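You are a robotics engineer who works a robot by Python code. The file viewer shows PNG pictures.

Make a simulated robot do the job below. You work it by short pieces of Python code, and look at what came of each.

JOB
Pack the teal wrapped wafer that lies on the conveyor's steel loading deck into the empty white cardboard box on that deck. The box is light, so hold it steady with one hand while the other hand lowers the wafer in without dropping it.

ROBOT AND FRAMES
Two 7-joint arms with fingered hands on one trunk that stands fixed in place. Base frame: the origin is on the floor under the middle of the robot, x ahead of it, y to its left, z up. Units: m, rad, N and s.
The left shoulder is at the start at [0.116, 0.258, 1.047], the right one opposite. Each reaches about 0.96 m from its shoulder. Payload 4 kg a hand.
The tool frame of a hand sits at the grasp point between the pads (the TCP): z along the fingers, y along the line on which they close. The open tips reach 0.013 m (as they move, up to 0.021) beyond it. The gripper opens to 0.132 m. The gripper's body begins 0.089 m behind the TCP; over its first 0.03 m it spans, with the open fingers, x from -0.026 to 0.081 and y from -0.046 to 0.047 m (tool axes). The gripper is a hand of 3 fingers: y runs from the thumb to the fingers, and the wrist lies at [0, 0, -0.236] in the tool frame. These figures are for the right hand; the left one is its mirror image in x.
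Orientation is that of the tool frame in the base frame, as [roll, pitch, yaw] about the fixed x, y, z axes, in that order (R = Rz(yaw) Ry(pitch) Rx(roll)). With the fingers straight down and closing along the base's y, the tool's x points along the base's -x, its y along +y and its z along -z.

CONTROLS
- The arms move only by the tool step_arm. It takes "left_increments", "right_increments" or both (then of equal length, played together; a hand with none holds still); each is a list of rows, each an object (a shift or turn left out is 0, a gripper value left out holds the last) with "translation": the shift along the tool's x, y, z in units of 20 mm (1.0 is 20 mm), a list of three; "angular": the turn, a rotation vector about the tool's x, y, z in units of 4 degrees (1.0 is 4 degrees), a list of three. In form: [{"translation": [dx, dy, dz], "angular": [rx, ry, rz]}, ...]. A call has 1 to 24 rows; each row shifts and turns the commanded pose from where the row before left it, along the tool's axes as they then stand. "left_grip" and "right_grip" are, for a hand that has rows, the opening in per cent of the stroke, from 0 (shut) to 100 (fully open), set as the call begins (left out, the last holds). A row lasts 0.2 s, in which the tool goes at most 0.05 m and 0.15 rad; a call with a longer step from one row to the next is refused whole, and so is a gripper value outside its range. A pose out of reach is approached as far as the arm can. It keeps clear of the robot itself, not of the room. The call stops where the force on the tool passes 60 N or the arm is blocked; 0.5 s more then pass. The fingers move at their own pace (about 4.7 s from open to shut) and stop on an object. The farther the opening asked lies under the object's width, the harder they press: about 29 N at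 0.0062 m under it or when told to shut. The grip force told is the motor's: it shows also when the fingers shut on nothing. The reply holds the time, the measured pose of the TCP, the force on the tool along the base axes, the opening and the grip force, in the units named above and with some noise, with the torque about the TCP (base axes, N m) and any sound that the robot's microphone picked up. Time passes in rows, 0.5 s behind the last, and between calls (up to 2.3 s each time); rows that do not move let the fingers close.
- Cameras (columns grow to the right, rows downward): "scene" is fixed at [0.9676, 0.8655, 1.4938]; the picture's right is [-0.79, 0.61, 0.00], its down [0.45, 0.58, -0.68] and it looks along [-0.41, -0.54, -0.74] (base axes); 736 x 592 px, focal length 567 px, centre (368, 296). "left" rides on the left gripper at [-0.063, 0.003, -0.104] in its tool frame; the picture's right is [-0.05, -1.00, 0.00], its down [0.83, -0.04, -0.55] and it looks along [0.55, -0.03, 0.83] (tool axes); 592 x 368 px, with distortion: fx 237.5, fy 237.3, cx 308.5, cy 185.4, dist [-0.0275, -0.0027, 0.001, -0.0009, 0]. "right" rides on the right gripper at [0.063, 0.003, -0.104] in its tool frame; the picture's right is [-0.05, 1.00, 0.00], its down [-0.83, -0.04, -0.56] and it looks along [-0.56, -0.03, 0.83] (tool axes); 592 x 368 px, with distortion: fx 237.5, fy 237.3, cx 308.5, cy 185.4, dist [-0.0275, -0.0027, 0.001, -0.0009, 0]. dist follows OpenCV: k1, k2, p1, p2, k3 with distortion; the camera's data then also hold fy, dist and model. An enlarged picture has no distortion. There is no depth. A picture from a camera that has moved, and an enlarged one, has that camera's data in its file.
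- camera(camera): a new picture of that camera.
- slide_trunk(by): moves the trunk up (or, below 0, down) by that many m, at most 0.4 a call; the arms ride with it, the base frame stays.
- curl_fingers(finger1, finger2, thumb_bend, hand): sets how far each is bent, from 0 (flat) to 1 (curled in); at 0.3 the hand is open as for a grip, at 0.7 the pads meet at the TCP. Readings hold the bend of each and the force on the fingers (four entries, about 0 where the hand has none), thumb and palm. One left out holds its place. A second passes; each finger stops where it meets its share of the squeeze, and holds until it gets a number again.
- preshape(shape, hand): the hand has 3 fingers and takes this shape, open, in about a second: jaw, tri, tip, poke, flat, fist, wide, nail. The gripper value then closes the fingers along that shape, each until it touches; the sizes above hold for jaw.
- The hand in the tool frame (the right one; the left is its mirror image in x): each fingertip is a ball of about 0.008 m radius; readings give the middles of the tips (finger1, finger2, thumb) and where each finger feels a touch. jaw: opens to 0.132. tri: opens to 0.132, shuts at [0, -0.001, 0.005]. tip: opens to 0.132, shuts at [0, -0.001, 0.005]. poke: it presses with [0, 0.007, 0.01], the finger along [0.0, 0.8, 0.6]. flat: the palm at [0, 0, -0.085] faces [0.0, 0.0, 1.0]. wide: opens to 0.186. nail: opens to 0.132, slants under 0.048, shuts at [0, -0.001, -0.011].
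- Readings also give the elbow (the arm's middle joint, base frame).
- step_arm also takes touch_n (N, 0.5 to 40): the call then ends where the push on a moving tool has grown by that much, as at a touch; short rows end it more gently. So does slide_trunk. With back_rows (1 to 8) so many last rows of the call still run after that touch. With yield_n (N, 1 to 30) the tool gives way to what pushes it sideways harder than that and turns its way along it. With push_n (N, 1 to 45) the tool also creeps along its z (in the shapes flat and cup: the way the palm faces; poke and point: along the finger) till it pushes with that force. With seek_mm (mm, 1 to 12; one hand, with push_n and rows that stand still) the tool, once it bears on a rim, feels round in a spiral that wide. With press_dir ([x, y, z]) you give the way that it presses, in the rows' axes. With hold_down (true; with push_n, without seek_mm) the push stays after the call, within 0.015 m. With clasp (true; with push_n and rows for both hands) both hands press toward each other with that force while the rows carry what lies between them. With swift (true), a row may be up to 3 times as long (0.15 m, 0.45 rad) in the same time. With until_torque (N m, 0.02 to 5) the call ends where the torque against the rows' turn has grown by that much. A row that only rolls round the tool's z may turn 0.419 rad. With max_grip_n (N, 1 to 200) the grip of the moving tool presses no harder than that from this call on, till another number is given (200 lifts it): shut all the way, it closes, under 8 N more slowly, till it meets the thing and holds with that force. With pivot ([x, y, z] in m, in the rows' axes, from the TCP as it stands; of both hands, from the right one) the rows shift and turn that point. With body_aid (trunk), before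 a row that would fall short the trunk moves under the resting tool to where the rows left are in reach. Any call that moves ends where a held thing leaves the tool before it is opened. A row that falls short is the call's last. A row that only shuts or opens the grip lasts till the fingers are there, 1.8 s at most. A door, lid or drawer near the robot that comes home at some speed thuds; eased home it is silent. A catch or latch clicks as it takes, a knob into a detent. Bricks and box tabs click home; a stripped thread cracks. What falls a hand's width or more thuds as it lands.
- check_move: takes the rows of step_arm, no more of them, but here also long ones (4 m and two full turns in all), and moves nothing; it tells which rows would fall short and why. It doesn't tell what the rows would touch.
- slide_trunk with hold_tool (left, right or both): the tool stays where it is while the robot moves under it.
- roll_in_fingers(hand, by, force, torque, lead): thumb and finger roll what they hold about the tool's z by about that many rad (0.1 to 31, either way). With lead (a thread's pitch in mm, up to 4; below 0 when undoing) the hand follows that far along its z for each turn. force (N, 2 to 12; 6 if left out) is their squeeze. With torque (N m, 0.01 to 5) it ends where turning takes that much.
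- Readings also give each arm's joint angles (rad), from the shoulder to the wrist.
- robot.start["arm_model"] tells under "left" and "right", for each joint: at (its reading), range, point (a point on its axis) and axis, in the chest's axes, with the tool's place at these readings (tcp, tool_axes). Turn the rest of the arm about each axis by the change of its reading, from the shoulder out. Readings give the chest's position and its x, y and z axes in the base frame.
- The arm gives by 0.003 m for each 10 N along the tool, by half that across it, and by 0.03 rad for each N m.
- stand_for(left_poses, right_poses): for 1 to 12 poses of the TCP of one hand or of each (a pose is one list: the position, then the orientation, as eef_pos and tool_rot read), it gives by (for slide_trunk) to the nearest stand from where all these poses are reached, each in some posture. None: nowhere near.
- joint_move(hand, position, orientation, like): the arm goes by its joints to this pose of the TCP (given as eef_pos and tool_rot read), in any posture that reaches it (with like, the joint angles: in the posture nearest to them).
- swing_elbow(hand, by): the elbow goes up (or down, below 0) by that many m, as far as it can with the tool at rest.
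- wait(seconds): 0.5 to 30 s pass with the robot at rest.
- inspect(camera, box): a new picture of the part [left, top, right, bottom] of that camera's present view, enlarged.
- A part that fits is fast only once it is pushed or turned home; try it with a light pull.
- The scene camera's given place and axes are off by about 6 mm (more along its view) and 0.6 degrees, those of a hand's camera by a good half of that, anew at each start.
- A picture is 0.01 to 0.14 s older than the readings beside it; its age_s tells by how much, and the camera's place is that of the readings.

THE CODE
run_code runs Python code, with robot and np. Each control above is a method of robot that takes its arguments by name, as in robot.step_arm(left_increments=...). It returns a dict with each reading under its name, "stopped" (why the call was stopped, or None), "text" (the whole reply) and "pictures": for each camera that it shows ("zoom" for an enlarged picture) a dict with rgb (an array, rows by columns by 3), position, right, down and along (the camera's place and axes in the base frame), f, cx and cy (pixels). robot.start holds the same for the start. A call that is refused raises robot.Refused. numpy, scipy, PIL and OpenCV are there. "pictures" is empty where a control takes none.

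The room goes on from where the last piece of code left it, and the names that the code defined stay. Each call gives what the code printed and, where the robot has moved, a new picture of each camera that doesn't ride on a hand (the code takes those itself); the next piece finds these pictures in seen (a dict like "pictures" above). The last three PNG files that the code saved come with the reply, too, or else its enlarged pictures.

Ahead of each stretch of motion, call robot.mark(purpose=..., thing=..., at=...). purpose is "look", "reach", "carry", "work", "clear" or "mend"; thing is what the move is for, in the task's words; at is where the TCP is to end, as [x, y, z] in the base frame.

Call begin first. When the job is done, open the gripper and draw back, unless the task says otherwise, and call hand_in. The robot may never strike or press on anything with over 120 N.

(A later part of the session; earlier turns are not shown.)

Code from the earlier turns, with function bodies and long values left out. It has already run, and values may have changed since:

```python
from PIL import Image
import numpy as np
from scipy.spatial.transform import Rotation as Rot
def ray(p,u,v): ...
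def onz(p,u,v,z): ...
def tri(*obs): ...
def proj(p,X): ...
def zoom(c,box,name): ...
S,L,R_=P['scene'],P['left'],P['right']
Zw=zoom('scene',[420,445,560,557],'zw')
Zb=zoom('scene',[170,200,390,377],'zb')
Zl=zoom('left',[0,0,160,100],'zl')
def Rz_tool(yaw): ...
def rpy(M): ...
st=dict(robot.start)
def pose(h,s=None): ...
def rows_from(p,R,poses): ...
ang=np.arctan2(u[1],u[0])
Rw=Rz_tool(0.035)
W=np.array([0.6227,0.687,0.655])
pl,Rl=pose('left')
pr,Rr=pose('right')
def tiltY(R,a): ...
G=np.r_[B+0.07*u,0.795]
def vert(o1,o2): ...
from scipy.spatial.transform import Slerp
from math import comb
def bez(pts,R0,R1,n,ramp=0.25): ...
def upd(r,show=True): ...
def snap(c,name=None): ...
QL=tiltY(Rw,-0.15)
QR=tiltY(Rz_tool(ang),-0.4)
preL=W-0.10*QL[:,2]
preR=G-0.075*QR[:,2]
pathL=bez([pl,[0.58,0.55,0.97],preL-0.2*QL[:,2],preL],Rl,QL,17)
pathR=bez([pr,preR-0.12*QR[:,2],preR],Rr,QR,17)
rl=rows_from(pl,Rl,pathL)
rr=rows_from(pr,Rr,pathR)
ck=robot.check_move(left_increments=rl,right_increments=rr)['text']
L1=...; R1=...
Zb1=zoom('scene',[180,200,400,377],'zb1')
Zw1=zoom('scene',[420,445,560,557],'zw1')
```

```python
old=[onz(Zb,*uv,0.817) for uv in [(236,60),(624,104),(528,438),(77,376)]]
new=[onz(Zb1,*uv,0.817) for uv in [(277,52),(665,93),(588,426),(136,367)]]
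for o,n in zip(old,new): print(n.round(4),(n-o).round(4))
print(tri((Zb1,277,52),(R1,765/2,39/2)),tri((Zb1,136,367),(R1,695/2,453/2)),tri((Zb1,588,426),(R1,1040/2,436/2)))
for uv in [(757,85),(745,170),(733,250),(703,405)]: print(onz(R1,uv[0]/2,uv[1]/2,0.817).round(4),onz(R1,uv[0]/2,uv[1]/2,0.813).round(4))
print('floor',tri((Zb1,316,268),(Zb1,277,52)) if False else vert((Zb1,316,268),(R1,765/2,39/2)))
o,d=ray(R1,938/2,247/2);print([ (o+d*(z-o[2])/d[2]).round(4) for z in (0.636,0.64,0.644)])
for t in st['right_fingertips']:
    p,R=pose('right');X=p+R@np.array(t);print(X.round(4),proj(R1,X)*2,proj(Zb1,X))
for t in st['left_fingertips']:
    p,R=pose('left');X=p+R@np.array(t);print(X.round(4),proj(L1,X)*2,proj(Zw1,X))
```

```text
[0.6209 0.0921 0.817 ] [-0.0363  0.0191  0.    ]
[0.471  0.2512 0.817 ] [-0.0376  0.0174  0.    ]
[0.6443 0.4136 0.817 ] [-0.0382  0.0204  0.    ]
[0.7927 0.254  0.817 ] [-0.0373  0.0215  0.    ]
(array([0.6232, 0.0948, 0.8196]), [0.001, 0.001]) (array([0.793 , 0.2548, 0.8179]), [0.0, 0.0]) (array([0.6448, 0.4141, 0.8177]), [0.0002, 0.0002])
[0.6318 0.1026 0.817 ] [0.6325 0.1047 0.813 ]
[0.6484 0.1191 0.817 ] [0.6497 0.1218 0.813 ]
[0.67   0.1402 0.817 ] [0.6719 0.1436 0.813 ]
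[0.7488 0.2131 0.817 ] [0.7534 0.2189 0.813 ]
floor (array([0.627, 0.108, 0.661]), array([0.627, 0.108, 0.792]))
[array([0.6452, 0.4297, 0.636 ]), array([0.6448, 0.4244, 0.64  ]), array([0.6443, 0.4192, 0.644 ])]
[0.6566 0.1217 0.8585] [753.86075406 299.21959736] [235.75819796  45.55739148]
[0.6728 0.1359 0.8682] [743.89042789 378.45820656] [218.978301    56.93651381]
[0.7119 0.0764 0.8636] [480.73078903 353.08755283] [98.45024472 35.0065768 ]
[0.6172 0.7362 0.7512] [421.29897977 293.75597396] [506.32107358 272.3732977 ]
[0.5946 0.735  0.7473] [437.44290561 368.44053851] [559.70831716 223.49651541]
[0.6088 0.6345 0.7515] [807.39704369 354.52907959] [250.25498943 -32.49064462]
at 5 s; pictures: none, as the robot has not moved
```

```python
r=robot.camera(camera='scene');print({k:v for k,v in r.items() if 'eef' in k or 'rot' in k})
B=np.array([0.623,0.0945]);C=np.array([0.7935,0.2555]);D=np.array([0.645,0.415]);A=np.array([0.473,0.253])
u=(C-B)/np.linalg.norm(C-B); ang=np.arctan2(u[1],u[0])
G=np.r_[B+0.07*u,0.794];QR2=tiltY(Rz_tool(ang),-0.4)
W=np.array([0.6227,0.6872,0.657])
pathL=bez([preL,W],QL,QL,9,0.4)
pathR=bez([preR,G-0.085*QR2[:,2],G-0.07*QR2[:,2],G],QR,QR2,9,0.4)
n=np.r_[-u[1],u[0],0]
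print([(round((q-G)@n,3),round(q[2],3)) for q,_ in pathR])
rl=rows_from(preL,QL,pathL);rr=rows_from(preR,QR,pathR)
ck=robot.check_move(left_increments=rl,right_increments=rr)['text'];print(ck)
if ck.startswith('every row'):
    robot.mark(purpose='reach',thing='teal wrapped wafer (left hand) and empty white box (right hand)',at=[float(a) for a in W])
    upd(robot.step_arm(left_increments=rl,right_increments=rr))
    L2=snap('left');R2=snap('right')
```

```text
{}
[(np.float64(-0.034), np.float64(0.865)), (np.float64(-0.026), np.float64(0.866)), (np.float64(-0.012), np.float64(0.865)), (np.float64(-0.003), np.float64(0.851)), (np.float64(-0.001), np.float64(0.835)), (np.float64(-0.0), np.float64(0.819)), (np.float64(-0.0), np.float64(0.806)), (np.float64(-0.0), np.float64(0.798)), (np.float64(0.0), np.float64(0.794))]
every row is in reach
left fingertips at the last pose, as now bent (base frame): [[0.634, 0.736, 0.654], [0.61, 0.736, 0.651], [0.625, 0.635, 0.654]]
right fingertips at the last pose, as now bent (base frame): [[0.643, 0.16, 0.787], [0.659, 0.176, 0.796], [0.699, 0.117, 0.792]]
time: 6.9
left_eef_pos: [0.6236, 0.6867, 0.6606]
left_tool_rot: [3.136, 0.152, -3.107]
left_ft_force: [0.1, 0.0, 4.1]
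left_ft_torque: [0.28, 0.04, 0.01]
left_finger_gap: 0.0835
left_grip_force: 0.0
left_shape: jaw
left_bend: [0.44, 0.44, 0.45]
left_finger forces: [0.0, 5.2, 0.0, 0.0, 0.1, 0.0]
left_fingertips: [[-0.0114, 0.0501, 0.0061], [0.012, 0.0511, 0.0043], [0.0001, -0.0512, 0.0041]]
left_touch: [-, [0.0162, 0.0532, 0.0143], -]
left_joint angles: [1.546, 1.264, -1.543, 0.878, -1.398, 1.121, -1.96]
left_elbow: [0.2406, 0.5727, 1.0064]
right_eef_pos: [0.6732, 0.1421, 0.796]
right_tool_rot: [3.138, 0.397, -2.385]
right_ft_force: [0.2, -0.1, -0.1]
right_ft_torque: [0.0, 0.0, 0.0]
right_finger_gap: 0.0519
right_grip_force: 0.1
right_shape: jaw
right_bend: [0.54, 0.54, 0.54]
right_finger forces: [0.1, 0.1, 0.1, 0.0, 0.0, 0.1]
right_fingertips: [[0.0116, 0.0343, 0.0047], [-0.012, 0.034, 0.0042], [-0.0002, -0.0364, 0.004]]
right_joint angles: [1.833, 0.152, -1.621, 1.578, 1.244, -1.203, -0.84]
right_elbow: [0.4578, -0.2803, 1.024]
left joints allow a turn about the tool's z of: [0.873, -4.887]
right joints allow a turn about the tool's z of: [4.363, -2.094]
trunk travel left (down, up): [-0.102, 0.359]
chest position: [0.0833, 0.0028, 1.0608]
chest axes: [[0.9457, -0.0006, -0.3252], [0.0, 1.0, -0.0019], [0.3252, 0.0018, 0.9457]]
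at 7 s; pictures: scene, left.png, right.png
```

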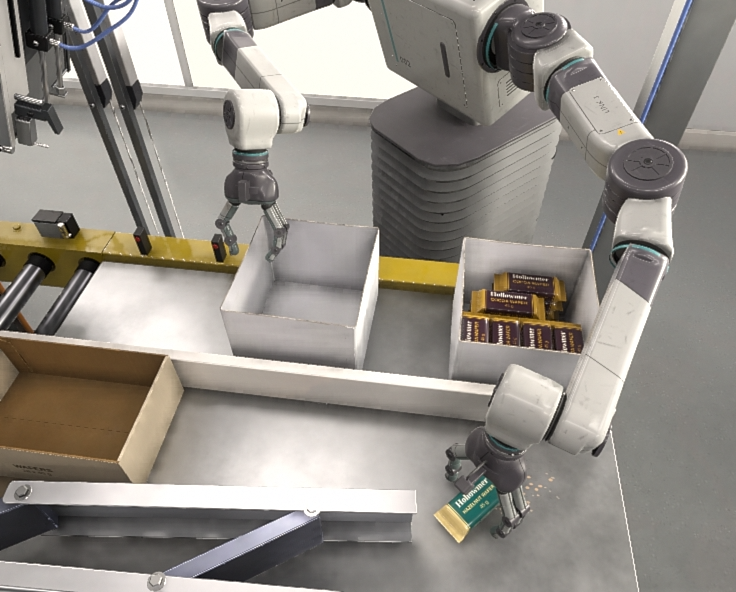

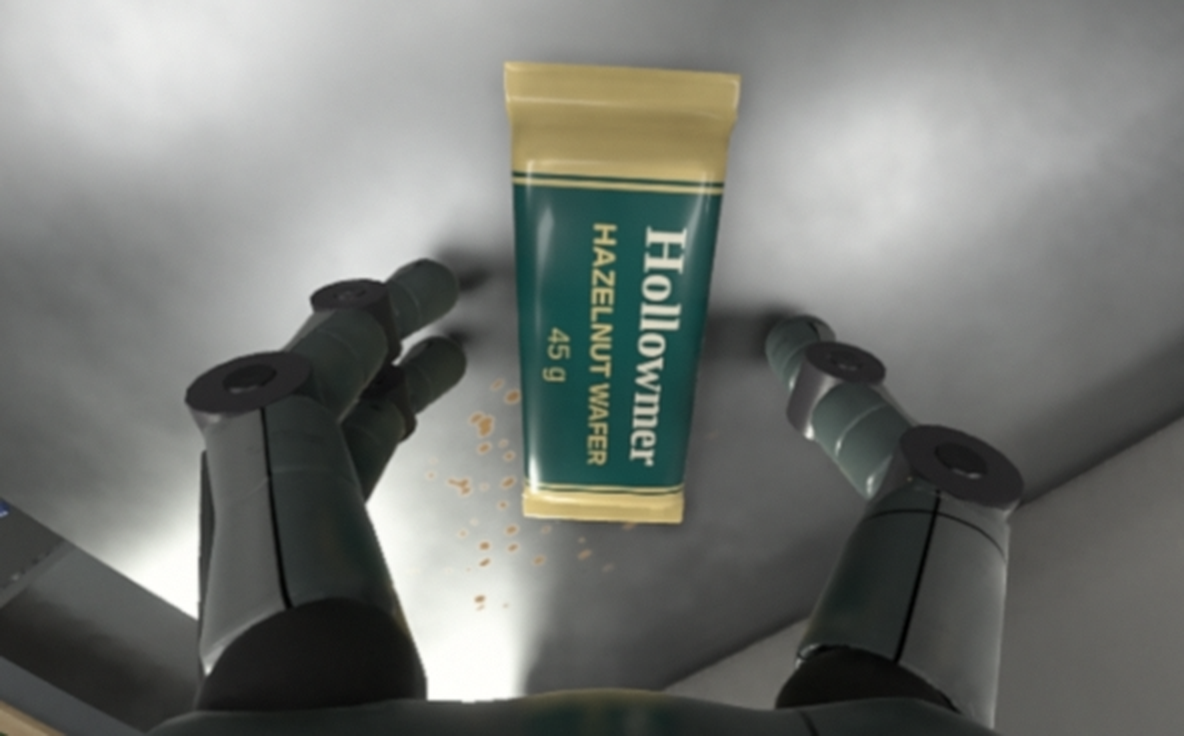

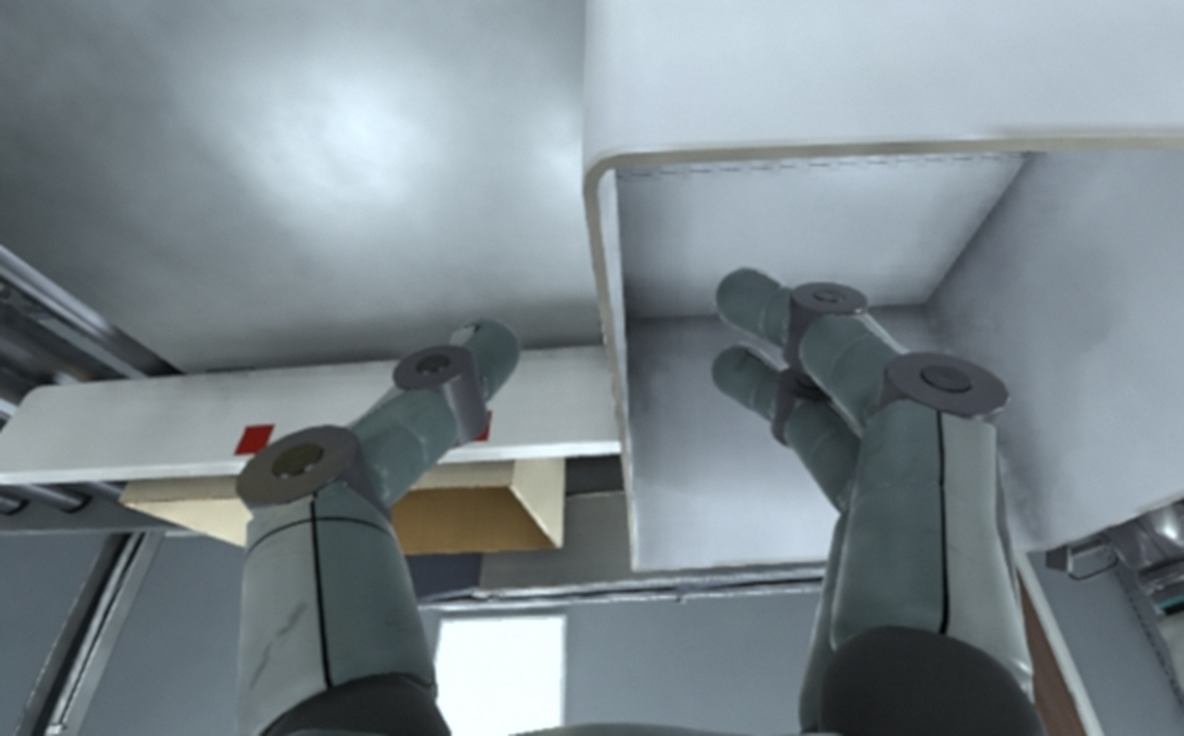

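```python
for a,b,c in [((380,98),(663,362),(682,523)),((514,229),(556,359),(523,517)),((206,515),(554,55),(504,62)),((74,369),(689,62),(741,74))]:
    print(tri((Zw,*a),(L2,c[0]/2,c[1]/2)),tri((L1,b[0]/2,b[1]/2),(L2,c[0]/2,c[1]/2)))
print('H',tri((Zw,184,302),(L2,686/2,228/2)),tri((L1,658/2,149/2),(L2,686/2,228/2)),'R',tri((Zw,392,222),(L2,588/2,466/2)))
p,R=pose('left');print(p+R@np.array([0.0162,0.0532,0.0143]))
p,R=pose('right')
for uv in [(591,190),(604,300),(618,400),(634,568)]:
    print((R.T@(onz(R2,uv[0]/2,uv[1]/2,0.819)-p)).round(4))
for t in st['right_fingertips']:
    X=p+R@np.array(t);print(proj(R2,X)*2)
```

```text
(array([0.5608, 0.6594, 0.6533]), [0.0003, 0.0003]) (array([0.5603, 0.6588, 0.6525]), [0.0007, 0.0007])
(array([0.5594, 0.7115, 0.6534]), [0.0001, 0.0001]) (array([0.5573, 0.7115, 0.6512]), [0.0003, 0.0003])
(array([0.6857, 0.7159, 0.6507]), [0.0008, 0.0008]) (array([0.685 , 0.7154, 0.6563]), [0.0005, 0.0005])
(array([0.6877, 0.6635, 0.6496]), [0.0005, 0.0005]) (array([0.6891, 0.6627, 0.6438]), [0.0005, 0.0005])
H (array([0.6559, 0.6732, 0.6674]), [0.0012, 0.0012]) (array([0.6558, 0.6739, 0.6674]), [0.0005, 0.0005]) R (array([0.5934, 0.6917, 0.6696]), [0.0002, 0.0002])
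[0.60787255 0.73946677 0.64430626]
[ 0.0516 -0.0009 -0.0466]
[ 0.0342 -0.0008 -0.0393]
[ 0.0068 -0.0002 -0.0278]
[-0.1457 -0.0005  0.0361]
[754.6770093  300.07515015]
[745.13166561 378.72729089]
[483.88462675 354.51297192]
at 7 s; pictures: none, as the robot has not moved
```

```python
W2=W+[-0.0005,0.0003,0.0035]
Z={'translation':[0,0,0],'angular':[0,0,0]}
rl=rows_from(W,QL,[(W2,QL)])+[Z]*9
robot.mark(purpose='reach',thing='grip the teal wrapped wafer and the wall of the empty white box',at=[float(a) for a in W2])
upd(robot.step_arm(left_increments=rl,right_increments=[Z]*10,left_grip=0,right_grip=0,max_grip_n=8))
L3=snap('left');R3=snap('right')
```

```text
time: 9.3
left_eef_pos: [0.6207, 0.686, 0.661]
left_tool_rot: [-3.141, 0.15, -3.11]
left_ft_force: [0.3, 0.3, 0.9]
left_mean force: [-0.05, -0.08, 0.02]
left_ft_torque: [-0.03, 0.02, 0.02]
left_finger_gap: 0.0448
left_grip_force: 8.4
left_shape: jaw
left_bend: [0.57, 0.57, 0.56]
left_finger forces: [3.6, 3.5, 0.0, 0.0, 7.1, 0.0]
left_fingertips: [[-0.0127, 0.0295, 0.0061], [0.0116, 0.0306, 0.0049], [0.0007, -0.0327, 0.004]]
left_touch: [[-0.0119, 0.0241, 0.0061], [0.011, 0.0244, 0.0034], [0.0002, -0.0252, 0.0041]]
left_joint angles: [1.548, 1.267, -1.541, 0.883, -1.396, 1.126, -1.963]
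left_elbow: [0.2404, 0.574, 1.0011]
right_eef_pos: [0.6742, 0.1421, 0.7952]
right_tool_rot: [3.138, 0.397, -2.385]
right_ft_force: [0.5, -0.2, -0.8]
right_mean force: [-0.08, -0.06, 0.15]
right_ft_torque: [0.01, 0.03, 0.0]
right_finger_gap: 0.0
right_grip_force: 7.3
right_shape: jaw
right_bend: [0.7, 0.7, 0.7]
right_finger forces: [3.4, 3.4, 0.0, 0.0, 6.7, 0.0]
right_fingertips: [[0.0115, 0.0077, 0.0047], [-0.0117, 0.0077, 0.0047], [0.0003, -0.009, 0.0039]]
right_touch: [[0.0108, 0.0018, 0.005], [-0.0113, 0.0029, 0.0052], [0.0002, -0.0013, 0.0041]]
right_joint angles: [1.834, 0.154, -1.621, 1.578, 1.243, -1.203, -0.84]
right_elbow: [0.4578, -0.2803, 1.024]
left joints allow a turn about the tool's z of: [1.047, -4.887]
right joints allow a turn about the tool's z of: [4.363, -2.094]
trunk travel left (down, up): [-0.102, 0.359]
chest position: [0.0838, 0.0032, 1.0596]
chest axes: [[0.9453, -0.0009, -0.3261], [0.0, 1.0, -0.0027], [0.3261, 0.0026, 0.9453]]
at 9 s; pictures: scene, left.png, right.png
```

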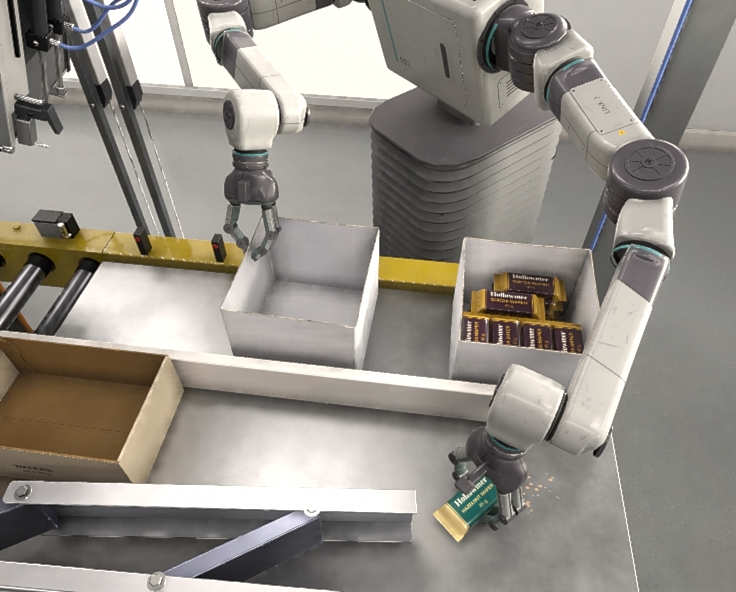

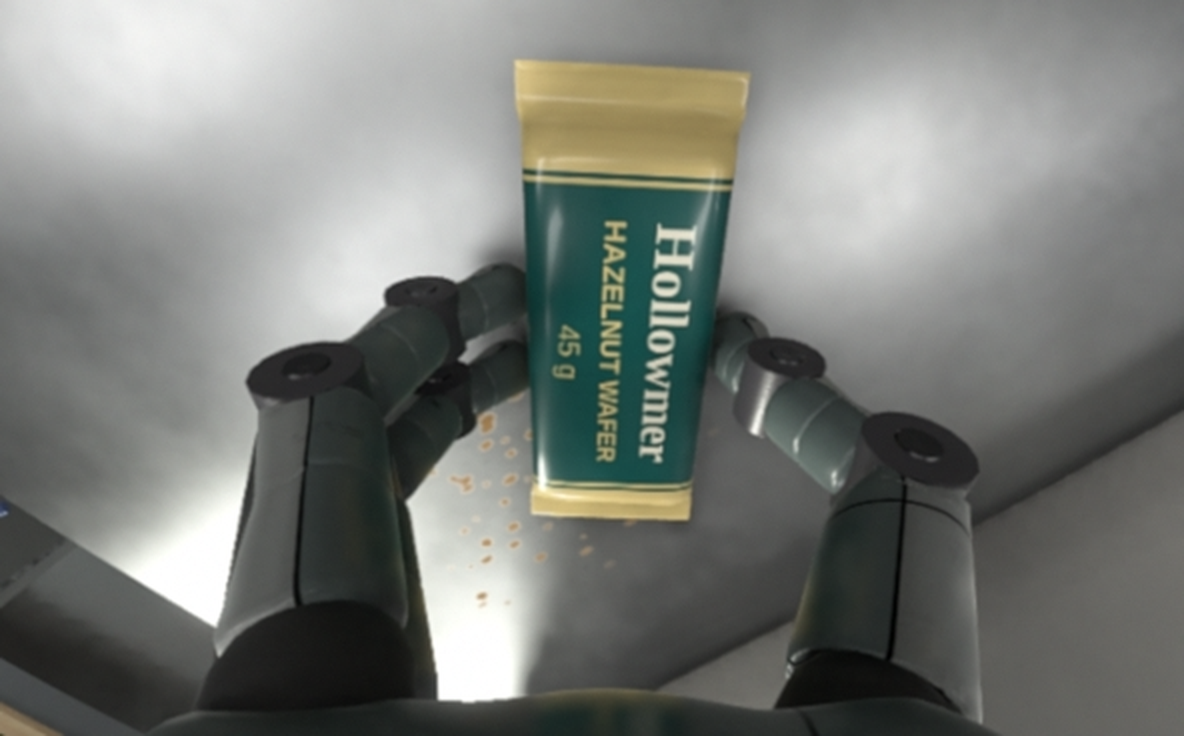

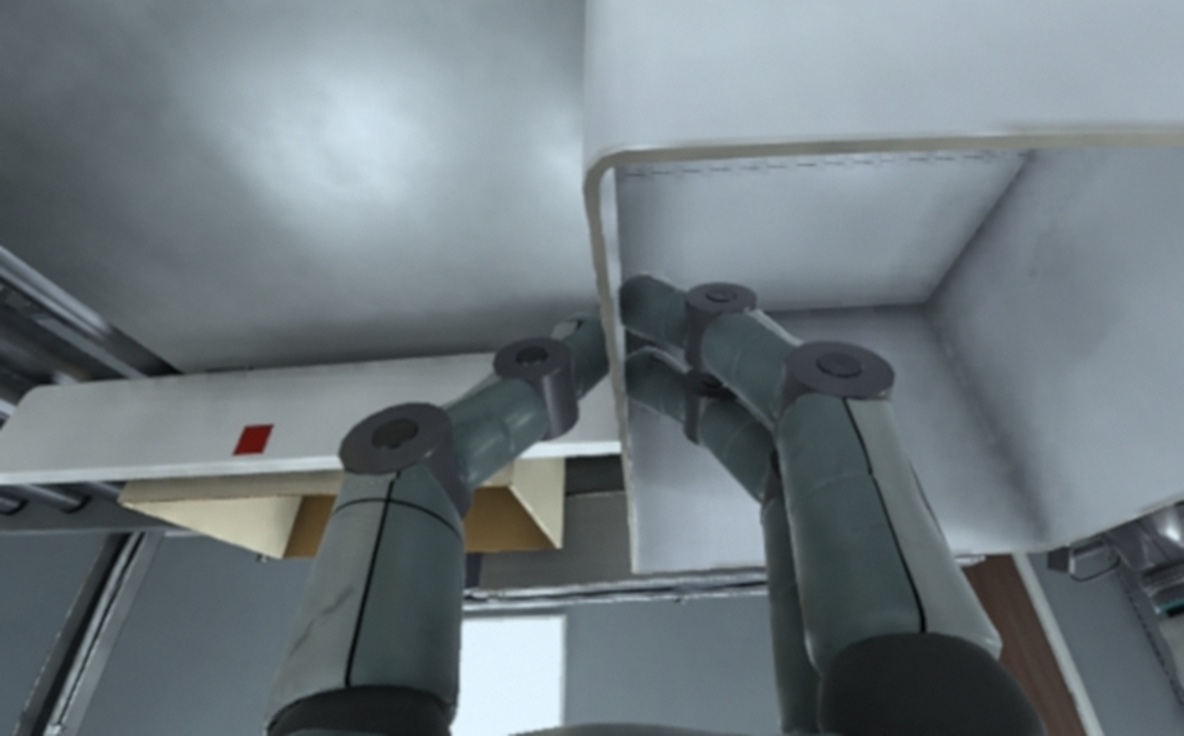

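```python
T=np.array([0.641,0.276,0.865])
pathL=bez([W2,[0.595,0.687,0.92],[0.625,0.62,0.96],[0.641,0.276,0.96],T],QL,QL,23,0.3)
print([q.round(3).tolist() for q,_ in pathL])
rl=rows_from(W2,QL,pathL)
ck=robot.check_move(left_increments=rl)['text'];print(ck,max(np.linalg.norm(r['translation']) for r in rl)*0.02)
assert all(q[2]>0.86 for q,_ in pathL if q[1]<0.60)
if ck.startswith('every row'):
    robot.mark(purpose='carry',thing='teal wrapped wafer',at=[0.641,0.276,0.663])
    upd(robot.step_arm(left_increments=rl))
    L4=snap('left');R4=snap('right')
```

```text
[[0.622, 0.687, 0.667], [0.62, 0.687, 0.678], [0.619, 0.687, 0.695], [0.617, 0.686, 0.716], [0.615, 0.684, 0.743], [0.613, 0.679, 0.775], [0.612, 0.67, 0.81], [0.612, 0.655, 0.842], [0.613, 0.634, 0.871], [0.616, 0.607, 0.895], [0.618, 0.576, 0.912], [0.622, 0.542, 0.923], [0.625, 0.507, 0.93], [0.628, 0.471, 0.934], [0.631, 0.436, 0.934], [0.633, 0.4, 0.932], [0.636, 0.365, 0.926], [0.638, 0.334, 0.917], [0.639, 0.309, 0.907], [0.64, 0.291, 0.895], [0.641, 0.28, 0.882], [0.641, 0.277, 0.871], [0.641, 0.276, 0.865]]
every row is in reach
left fingertips at the last pose, as now bent (base frame): [[0.652, 0.305, 0.862], [0.628, 0.304, 0.859], [0.642, 0.242, 0.862]] 0.035898461322721
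time: 14.3
left_eef_pos: [0.6389, 0.2746, 0.8666]
left_tool_rot: [3.141, 0.148, -3.11]
left_ft_force: [-0.8, 0.1, -1.5]
left_ft_torque: [0.01, 0.02, 0.0]
left_finger_gap: 0.0448
left_grip_force: 7.9
left_shape: jaw
left_bend: [0.57, 0.57, 0.56]
left_finger forces: [4.1, 3.5, 0.0, 0.0, 7.5, 0.0]
left_fingertips: [[-0.0127, 0.0295, 0.0061], [0.0116, 0.0306, 0.0049], [0.0007, -0.0327, 0.004]]
left_touch: [[-0.0114, 0.0234, 0.005], [0.0105, 0.0248, 0.0039], [-0.0003, -0.0255, 0.0038]]
left_joint angles: [1.894, 0.988, -1.401, 1.653, -1.663, 1.618, -0.883]
left_elbow: [0.3288, 0.5255, 1.0523]
right_eef_pos: [0.6742, 0.1422, 0.7954]
right_tool_rot: [3.138, 0.397, -2.385]
right_ft_force: [0.8, 0.2, -0.4]
right_ft_torque: [-0.01, 0.03, -0.04]
right_finger_gap: 0.0
right_grip_force: 8.0
right_shape: jaw
right_bend: [0.7, 0.7, 0.7]
right_finger forces: [3.5, 3.5, 0.2, 0.1, 7.1, 0.0]
right_fingertips: [[0.012, 0.0074, 0.0054], [-0.0119, 0.0066, 0.0046], [0.0001, -0.0079, 0.0036]]
right_touch: [[0.0116, 0.0013, 0.0047], [-0.0122, 0.0006, 0.0044], [0.0002, -0.002, 0.004]]
right_joint angles: [1.838, 0.152, -1.62, 1.58, 1.244, -1.206, -0.838]
right_elbow: [0.4564, -0.2806, 1.0246]
left joints allow a turn about the tool's z of: [2.094, -3.84]
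trunk travel left (down, up): [-0.102, 0.359]
chest position: [0.0849, 0.002, 1.0573]
chest axes: [[0.9446, -0.0006, -0.3281], [0.0, 1.0, -0.0017], [0.3281, 0.0016, 0.9446]]
at 14 s; pictures: scene, left.png, right.png
```

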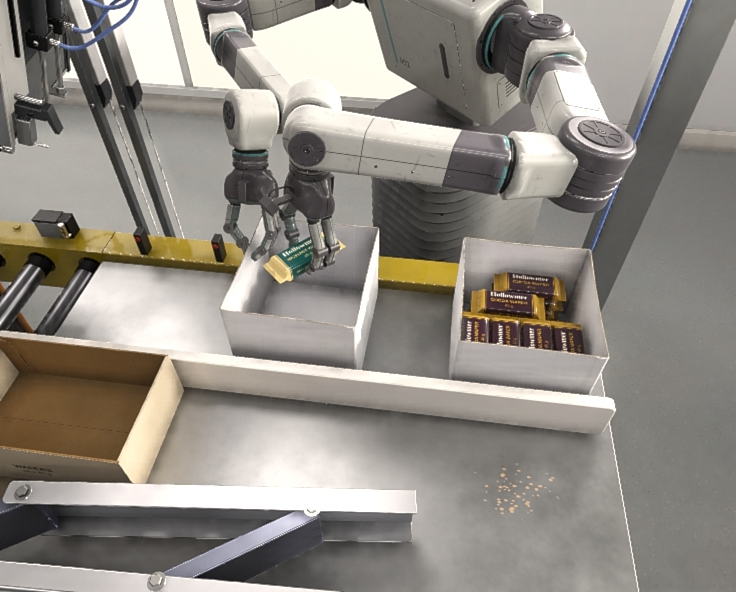

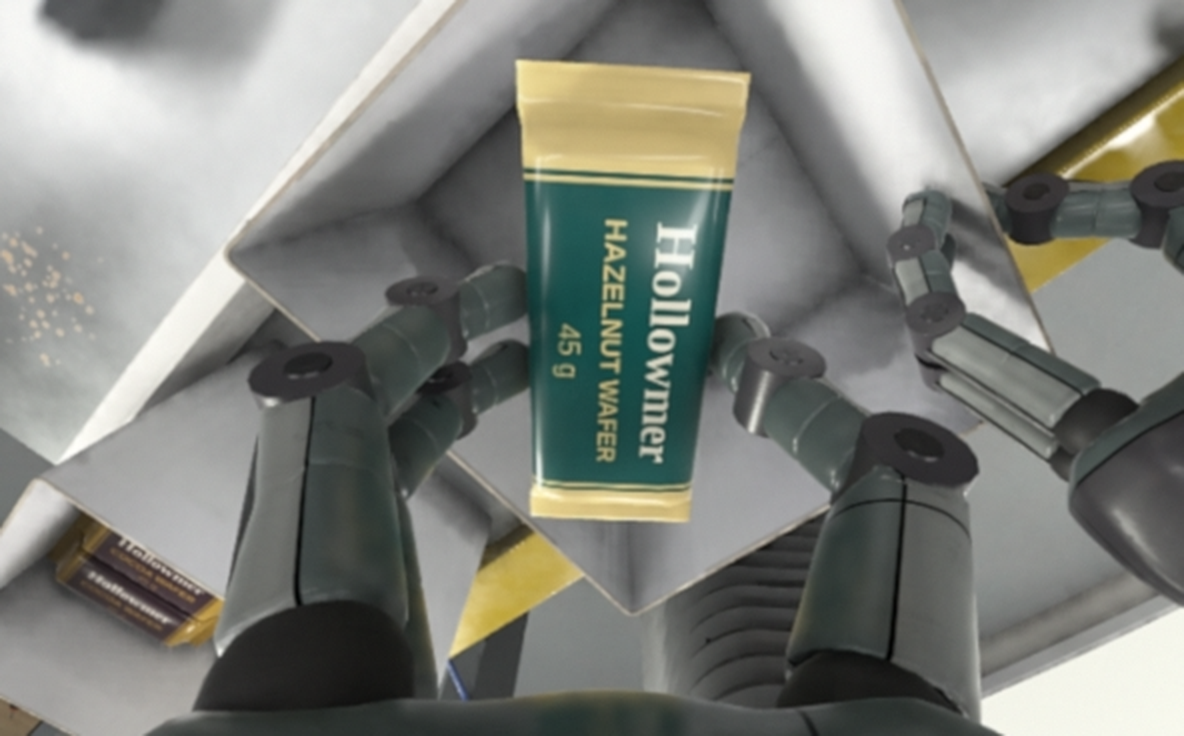

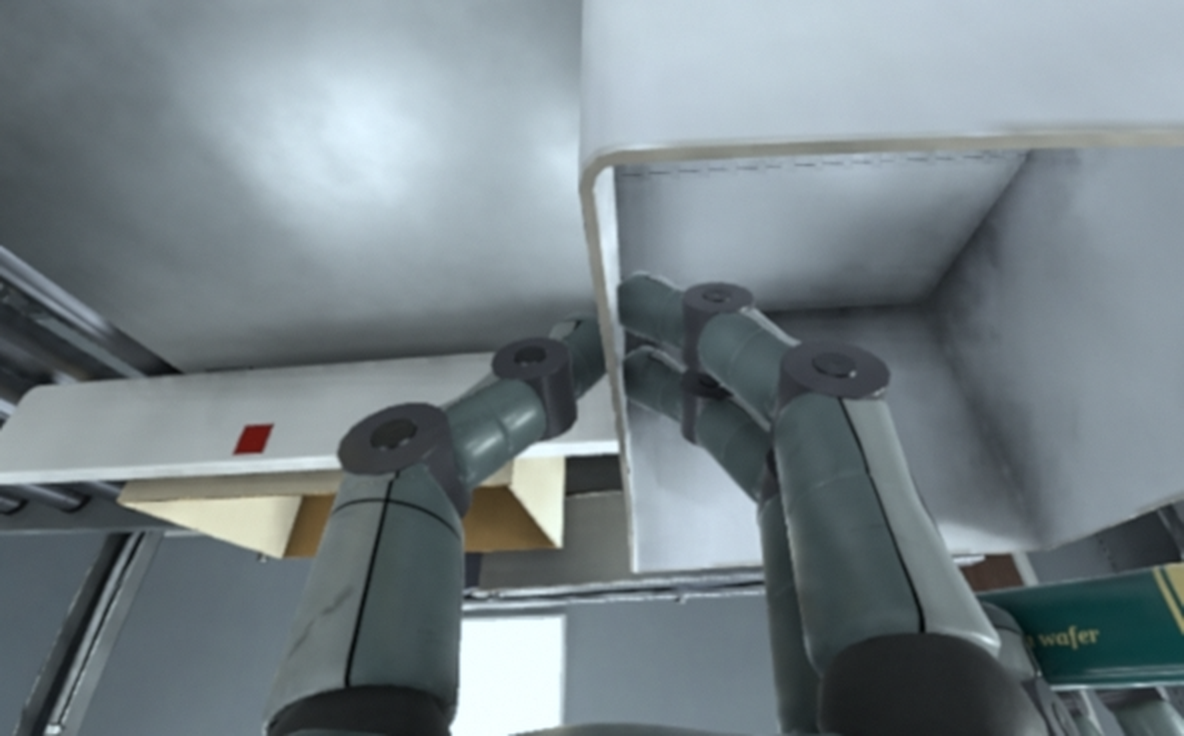

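```python
T1=np.array([0.642,0.277,0.672])
pathL=bez([T,T1],QL,QL,12,0.4)
rl=rows_from(T,QL,pathL)
ck=robot.check_move(left_increments=rl)['text'];print(ck)
assert ck.startswith('every row')
robot.mark(purpose='carry',thing='teal wrapped wafer into the empty white box',at=[0.642,0.277,0.663])
r=upd(robot.step_arm(left_increments=rl),False)
print({k:r[k] for k in ['stopped','left_eef_pos','left_ft_force','right_ft_force','left_finger forces','right_finger forces','left_elbow']})
if r['stopped'] is None and np.linalg.norm(r['left_ft_force'])<3 and np.linalg.norm(r['right_ft_force'])<3:
    rl=rows_from(T1,QL,[(T1-[0,0,0.0013*(i+1)],QL) for i in range(10)])
    r=upd(robot.step_arm(left_increments=rl,touch_n=1.5))
L5=snap('left');R5=snap('right')
```

```text
every row is in reach
left fingertips at the last pose, as now bent (base frame): [[0.654, 0.306, 0.669], [0.63, 0.305, 0.666], [0.644, 0.243, 0.669]]
{'stopped': None, 'left_eef_pos': [0.6429, 0.2761, 0.6729], 'left_ft_force': [0.6, -0.1, -0.9], 'right_ft_force': [-0.4, 0.2, 0.9], 'left_finger forces': [4.0, 3.4, 0.0, 0.1, 7.5, 0.0], 'right_finger forces': [3.5, 3.5, 0.1, 0.0, 7.0, 0.0], 'left_elbow': [0.3324, 0.519, 0.9903]}
time: 19.2
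left_eef_pos: [0.6417, 0.2755, 0.6642]
left_tool_rot: [3.141, 0.15, -3.11]
left_ft_force: [-0.4, -0.6, 0.3]
left_ft_torque: [0.01, -0.02, 0.0]
left_finger_gap: 0.0448
left_grip_force: 7.8
left_shape: jaw
left_bend: [0.57, 0.57, 0.56]
left_finger forces: [4.1, 3.6, 0.0, 0.0, 7.3, 0.1]
left_fingertips: [[-0.0127, 0.0295, 0.0061], [0.0116, 0.0306, 0.0049], [0.0007, -0.0327, 0.004]]
left_touch: [[-0.0116, 0.0236, 0.0063], [0.0111, 0.0233, 0.0041], [0.0, -0.0259, 0.004]]
left_joint angles: [1.635, 0.953, -1.559, 1.58, -1.831, 1.251, -0.869]
left_elbow: [0.3311, 0.519, 0.9902]
right_eef_pos: [0.6741, 0.1422, 0.7952]
right_tool_rot: [3.138, 0.397, -2.385]
right_ft_force: [-0.7, -0.4, 0.0]
right_ft_torque: [0.01, -0.02, 0.02]
right_finger_gap: 0.0
right_grip_force: 8.0
right_shape: jaw
right_bend: [0.7, 0.7, 0.7]
right_finger forces: [3.4, 3.4, 0.1, 0.1, 7.0, 0.0]
right_fingertips: [[0.012, 0.0074, 0.0054], [-0.0119, 0.0066, 0.0046], [0.0001, -0.0079, 0.0036]]
right_touch: [[0.0115, 0.0013, 0.0046], [-0.0122, 0.0013, 0.0052], [-0.0001, -0.0014, 0.0045]]
right_joint angles: [1.836, 0.152, -1.62, 1.58, 1.244, -1.206, -0.838]
right_elbow: [0.4584, -0.277, 1.0247]
left joints allow a turn about the tool's z of: [2.094, -3.84]
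trunk travel left (down, up): [-0.102, 0.359]
chest position: [0.0849, 0.0018, 1.0572]
chest axes: [[0.9446, -0.0005, -0.3282], [0.0, 1.0, -0.0016], [0.3282, 0.0015, 0.9446]]
stopped in row 8 (left hand): the force on the tool changed by as much as was asked; the commanded pose now lies on the row's line, as far along as the tool got
at 19 s; pictures: scene, left.png, right.png
```

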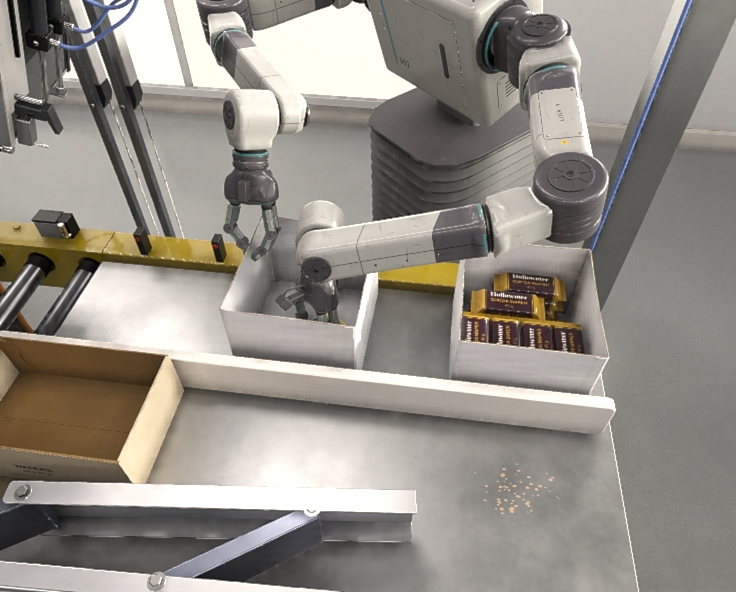

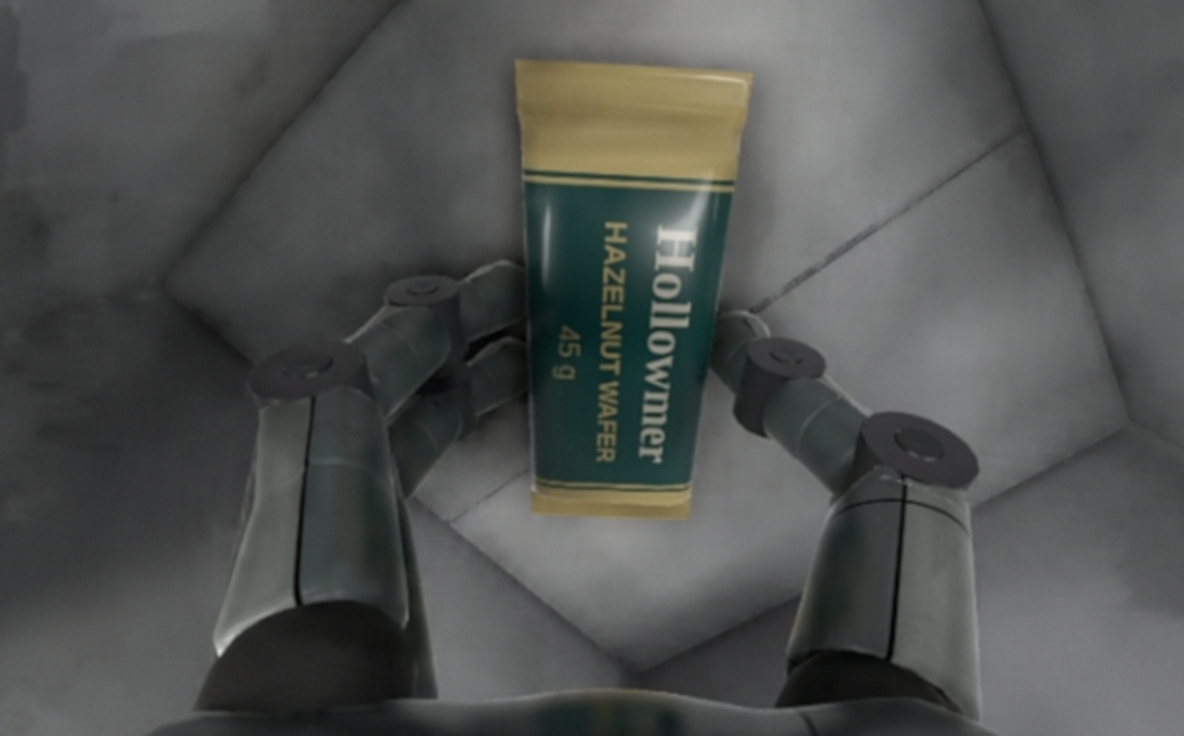

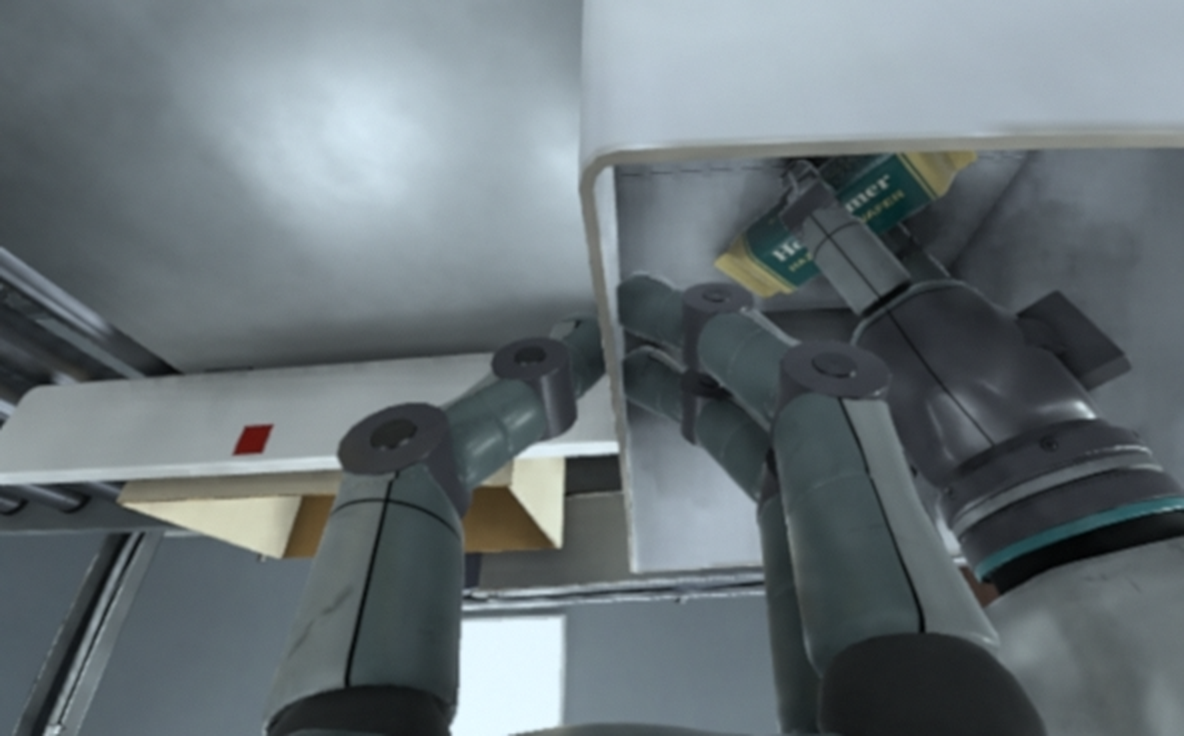

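```python
p0=np.array([0.642,0.277,0.6635]);E=np.array([0.615,0.31,0.95])
pathL=bez([p0,[0.642,0.277,0.85],[0.642,0.277,0.88],[0.642,0.277,0.91],E],QL,QL,13,0.35)
print([q.round(3).tolist() for q,_ in pathL])
rl=[Z]*5+rows_from(p0,QL,pathL)
ck=robot.check_move(left_increments=rl)['text'];print(ck)
assert ck.startswith('every row')
robot.mark(purpose='clear',thing='teal wrapped wafer',at=[float(a) for a in E])
r=upd(robot.step_arm(left_increments=rl,left_grip=50))
L6=snap('left');R6=snap('right')
```

```text
[[0.642, 0.277, 0.67], [0.642, 0.277, 0.684], [0.642, 0.277, 0.705], [0.642, 0.277, 0.733], [0.642, 0.277, 0.765], [0.642, 0.277, 0.797], [0.642, 0.277, 0.829], [0.641, 0.278, 0.861], [0.638, 0.282, 0.892], [0.632, 0.29, 0.918], [0.624, 0.299, 0.935], [0.618, 0.306, 0.945], [0.615, 0.31, 0.95]]
every row is in reach
left fingertips at the last pose, as now bent (base frame): [[0.626, 0.339, 0.948], [0.602, 0.338, 0.945], [0.616, 0.275, 0.948]]
time: 24.1
left_eef_pos: [0.6155, 0.3079, 0.9515]
left_tool_rot: [-3.141, 0.15, -3.11]
left_ft_force: [-0.2, -0.2, -0.2]
left_ft_torque: [0.02, -0.01, -0.05]
left_finger_gap: 0.0658
left_grip_force: 0.0
left_shape: jaw
left_bend: [0.5, 0.5, 0.5]
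left_finger forces: [0.0, 0.0, 0.0, 0.0, 0.1, 0.0]
left_fingertips: [[-0.0125, 0.0405, 0.0061], [0.0119, 0.0417, 0.0046], [0.0003, -0.0421, 0.0037]]
left_joint angles: [1.995, 1.063, -1.323, 1.672, -1.585, 1.773, -0.935]
left_elbow: [0.3065, 0.5406, 1.0767]
right_eef_pos: [0.6742, 0.1421, 0.7952]
right_tool_rot: [3.138, 0.397, -2.385]
right_ft_force: [-0.2, -0.2, 0.7]
right_ft_torque: [0.02, -0.01, -0.02]
right_finger_gap: 0.0
right_grip_force: 8.1
right_shape: jaw
right_bend: [0.7, 0.7, 0.7]
right_finger forces: [3.6, 3.7, 0.1, 0.1, 7.4, 0.1]
right_fingertips: [[0.012, 0.0074, 0.0054], [-0.0119, 0.0066, 0.0046], [-0.0001, -0.0086, 0.0044]]
right_touch: [[0.0116, 0.001, 0.0046], [-0.0124, 0.0013, 0.0053], [0.0005, -0.0028, 0.004]]
right_joint angles: [1.834, 0.15, -1.621, 1.576, 1.243, -1.203, -0.84]
right_elbow: [0.4547, -0.2775, 1.0233]
left joints allow a turn about the tool's z of: [1.92, -3.84]
trunk travel left (down, up): [-0.102, 0.359]
chest position: [0.0836, 0.0018, 1.0593]
chest axes: [[0.9453, -0.0006, -0.3263], [0.0, 1.0, -0.0018], [0.3263, 0.0017, 0.9453]]
at 24 s; pictures: scene, left.png, right.png
```

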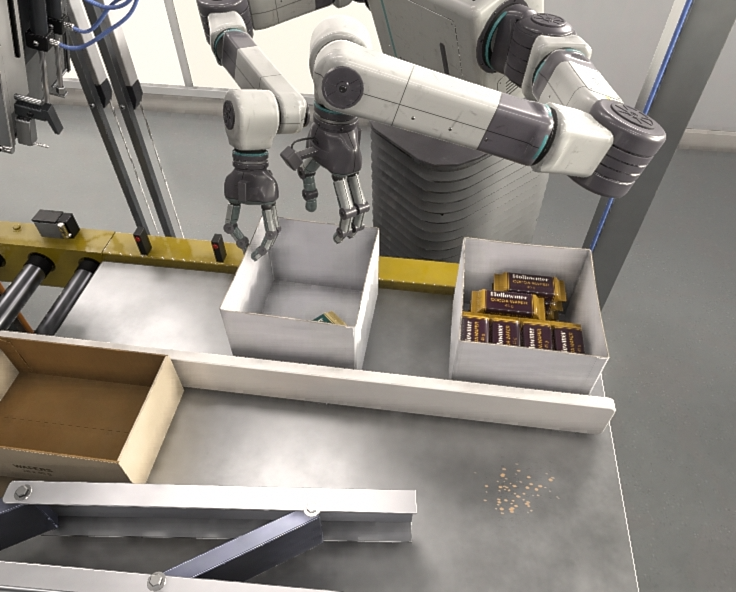

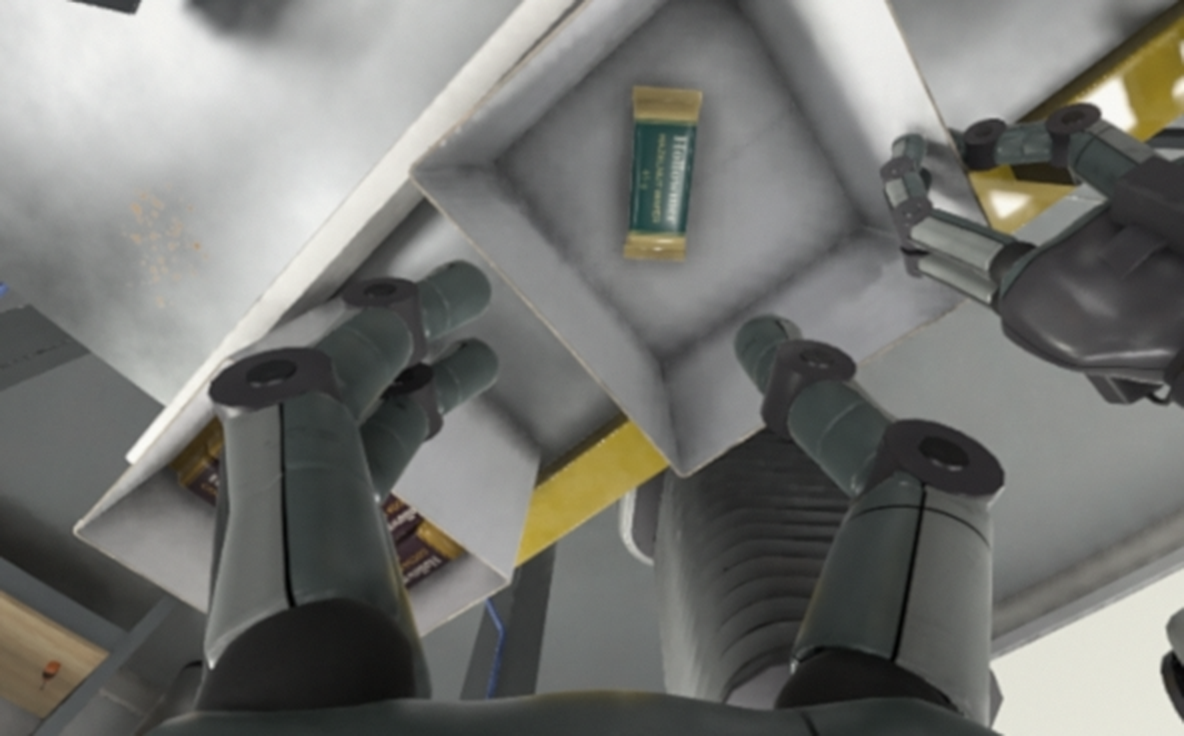

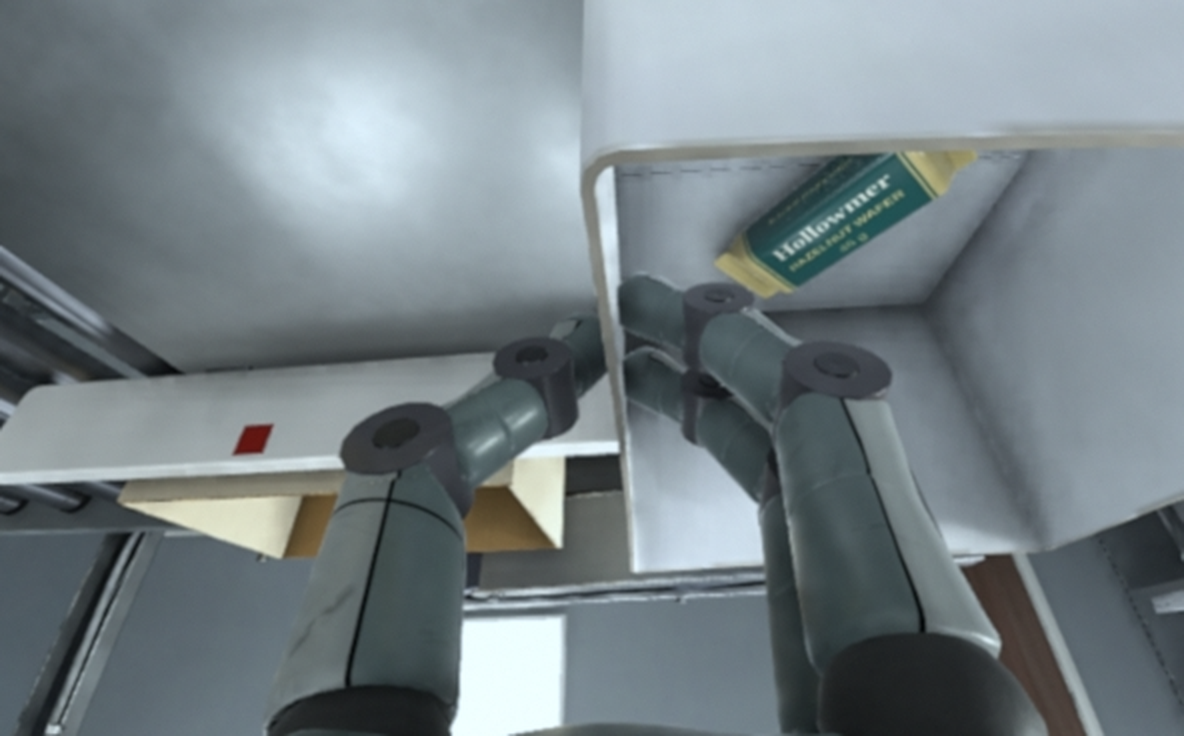

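```python
ER=np.array([0.615,0.075,0.95])
pathR=bez([G,G-0.1*QR2[:,2],ER],QR2,QR2,9,0.4)
rr=[Z]*5+rows_from(G,QR2,pathR)
ck=robot.check_move(right_increments=rr)['text'];print(ck)
assert ck.startswith('every row')
robot.mark(purpose='clear',thing='white cardboard box',at=[float(a) for a in ER])
r=upd(robot.step_arm(right_increments=rr,right_grip=60))
L7=snap('left')
Zb2=zoom('scene',[180,200,400,377],'zb2')
```

```text
every row is in reach
right fingertips at the last pose, as now bent (base frame): [[0.604, 0.073, 0.942], [0.62, 0.089, 0.952], [0.622, 0.07, 0.948]]
time: 28.7
left_eef_pos: [0.6156, 0.3077, 0.9513]
left_tool_rot: [-3.141, 0.15, -3.11]
left_ft_force: [0.4, 0.5, 0.6]
left_ft_torque: [0.01, 0.01, -0.02]
left_finger_gap: 0.0658
left_grip_force: 0.0
left_shape: jaw
left_bend: [0.5, 0.5, 0.5]
left_finger forces: [0.1, 0.0, 0.0, 0.0, 0.0, 0.0]
left_fingertips: [[-0.0125, 0.0405, 0.0061], [0.0119, 0.0417, 0.0046], [0.0003, -0.0421, 0.0037]]
left_joint angles: [1.997, 1.063, -1.323, 1.67, -1.585, 1.775, -0.935]
left_elbow: [0.3089, 0.5403, 1.0713]
right_eef_pos: [0.6156, 0.0754, 0.9521]
right_tool_rot: [3.138, 0.397, -2.387]
right_ft_force: [0.3, 0.5, -0.7]
right_ft_torque: [0.02, 0.01, 0.02]
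right_finger_gap: 0.0785
right_grip_force: 0.1
right_shape: jaw
right_bend: [0.46, 0.46, 0.47]
right_finger forces: [0.0, 0.0, 0.1, 0.0, 0.0, 0.0]
right_fingertips: [[0.0114, 0.0479, 0.0056], [-0.012, 0.0483, 0.0057], [0.0007, -0.049, 0.0037]]
right_joint angles: [2.019, 0.368, -1.407, 1.895, 1.459, -1.445, -0.78]
right_elbow: [0.4404, -0.3503, 1.0919]
right joints allow a turn about the tool's z of: [4.014, -2.094]
trunk travel left (down, up): [-0.102, 0.359]
chest position: [0.0833, 0.0016, 1.0586]
chest axes: [[0.945, -0.0004, -0.3271], [0.0, 1.0, -0.0014], [0.3271, 0.0013, 0.945]]
zb2 (592, 736, 3) {'position': array([0.9676, 0.8655, 1.4938]), 'right': array([-0.7931,  0.6091,  0.    ]), 'down': array([ 0.4488,  0.5844, -0.6761]), 'along': array([-0.4118, -0.5362, -0.7368]), 'f': 1895.1, 'cx': 628.9, 'cy': 321.1, 'age_s': 0.055}
at 29 s; pictures: scene, left.png, zb2.png
```

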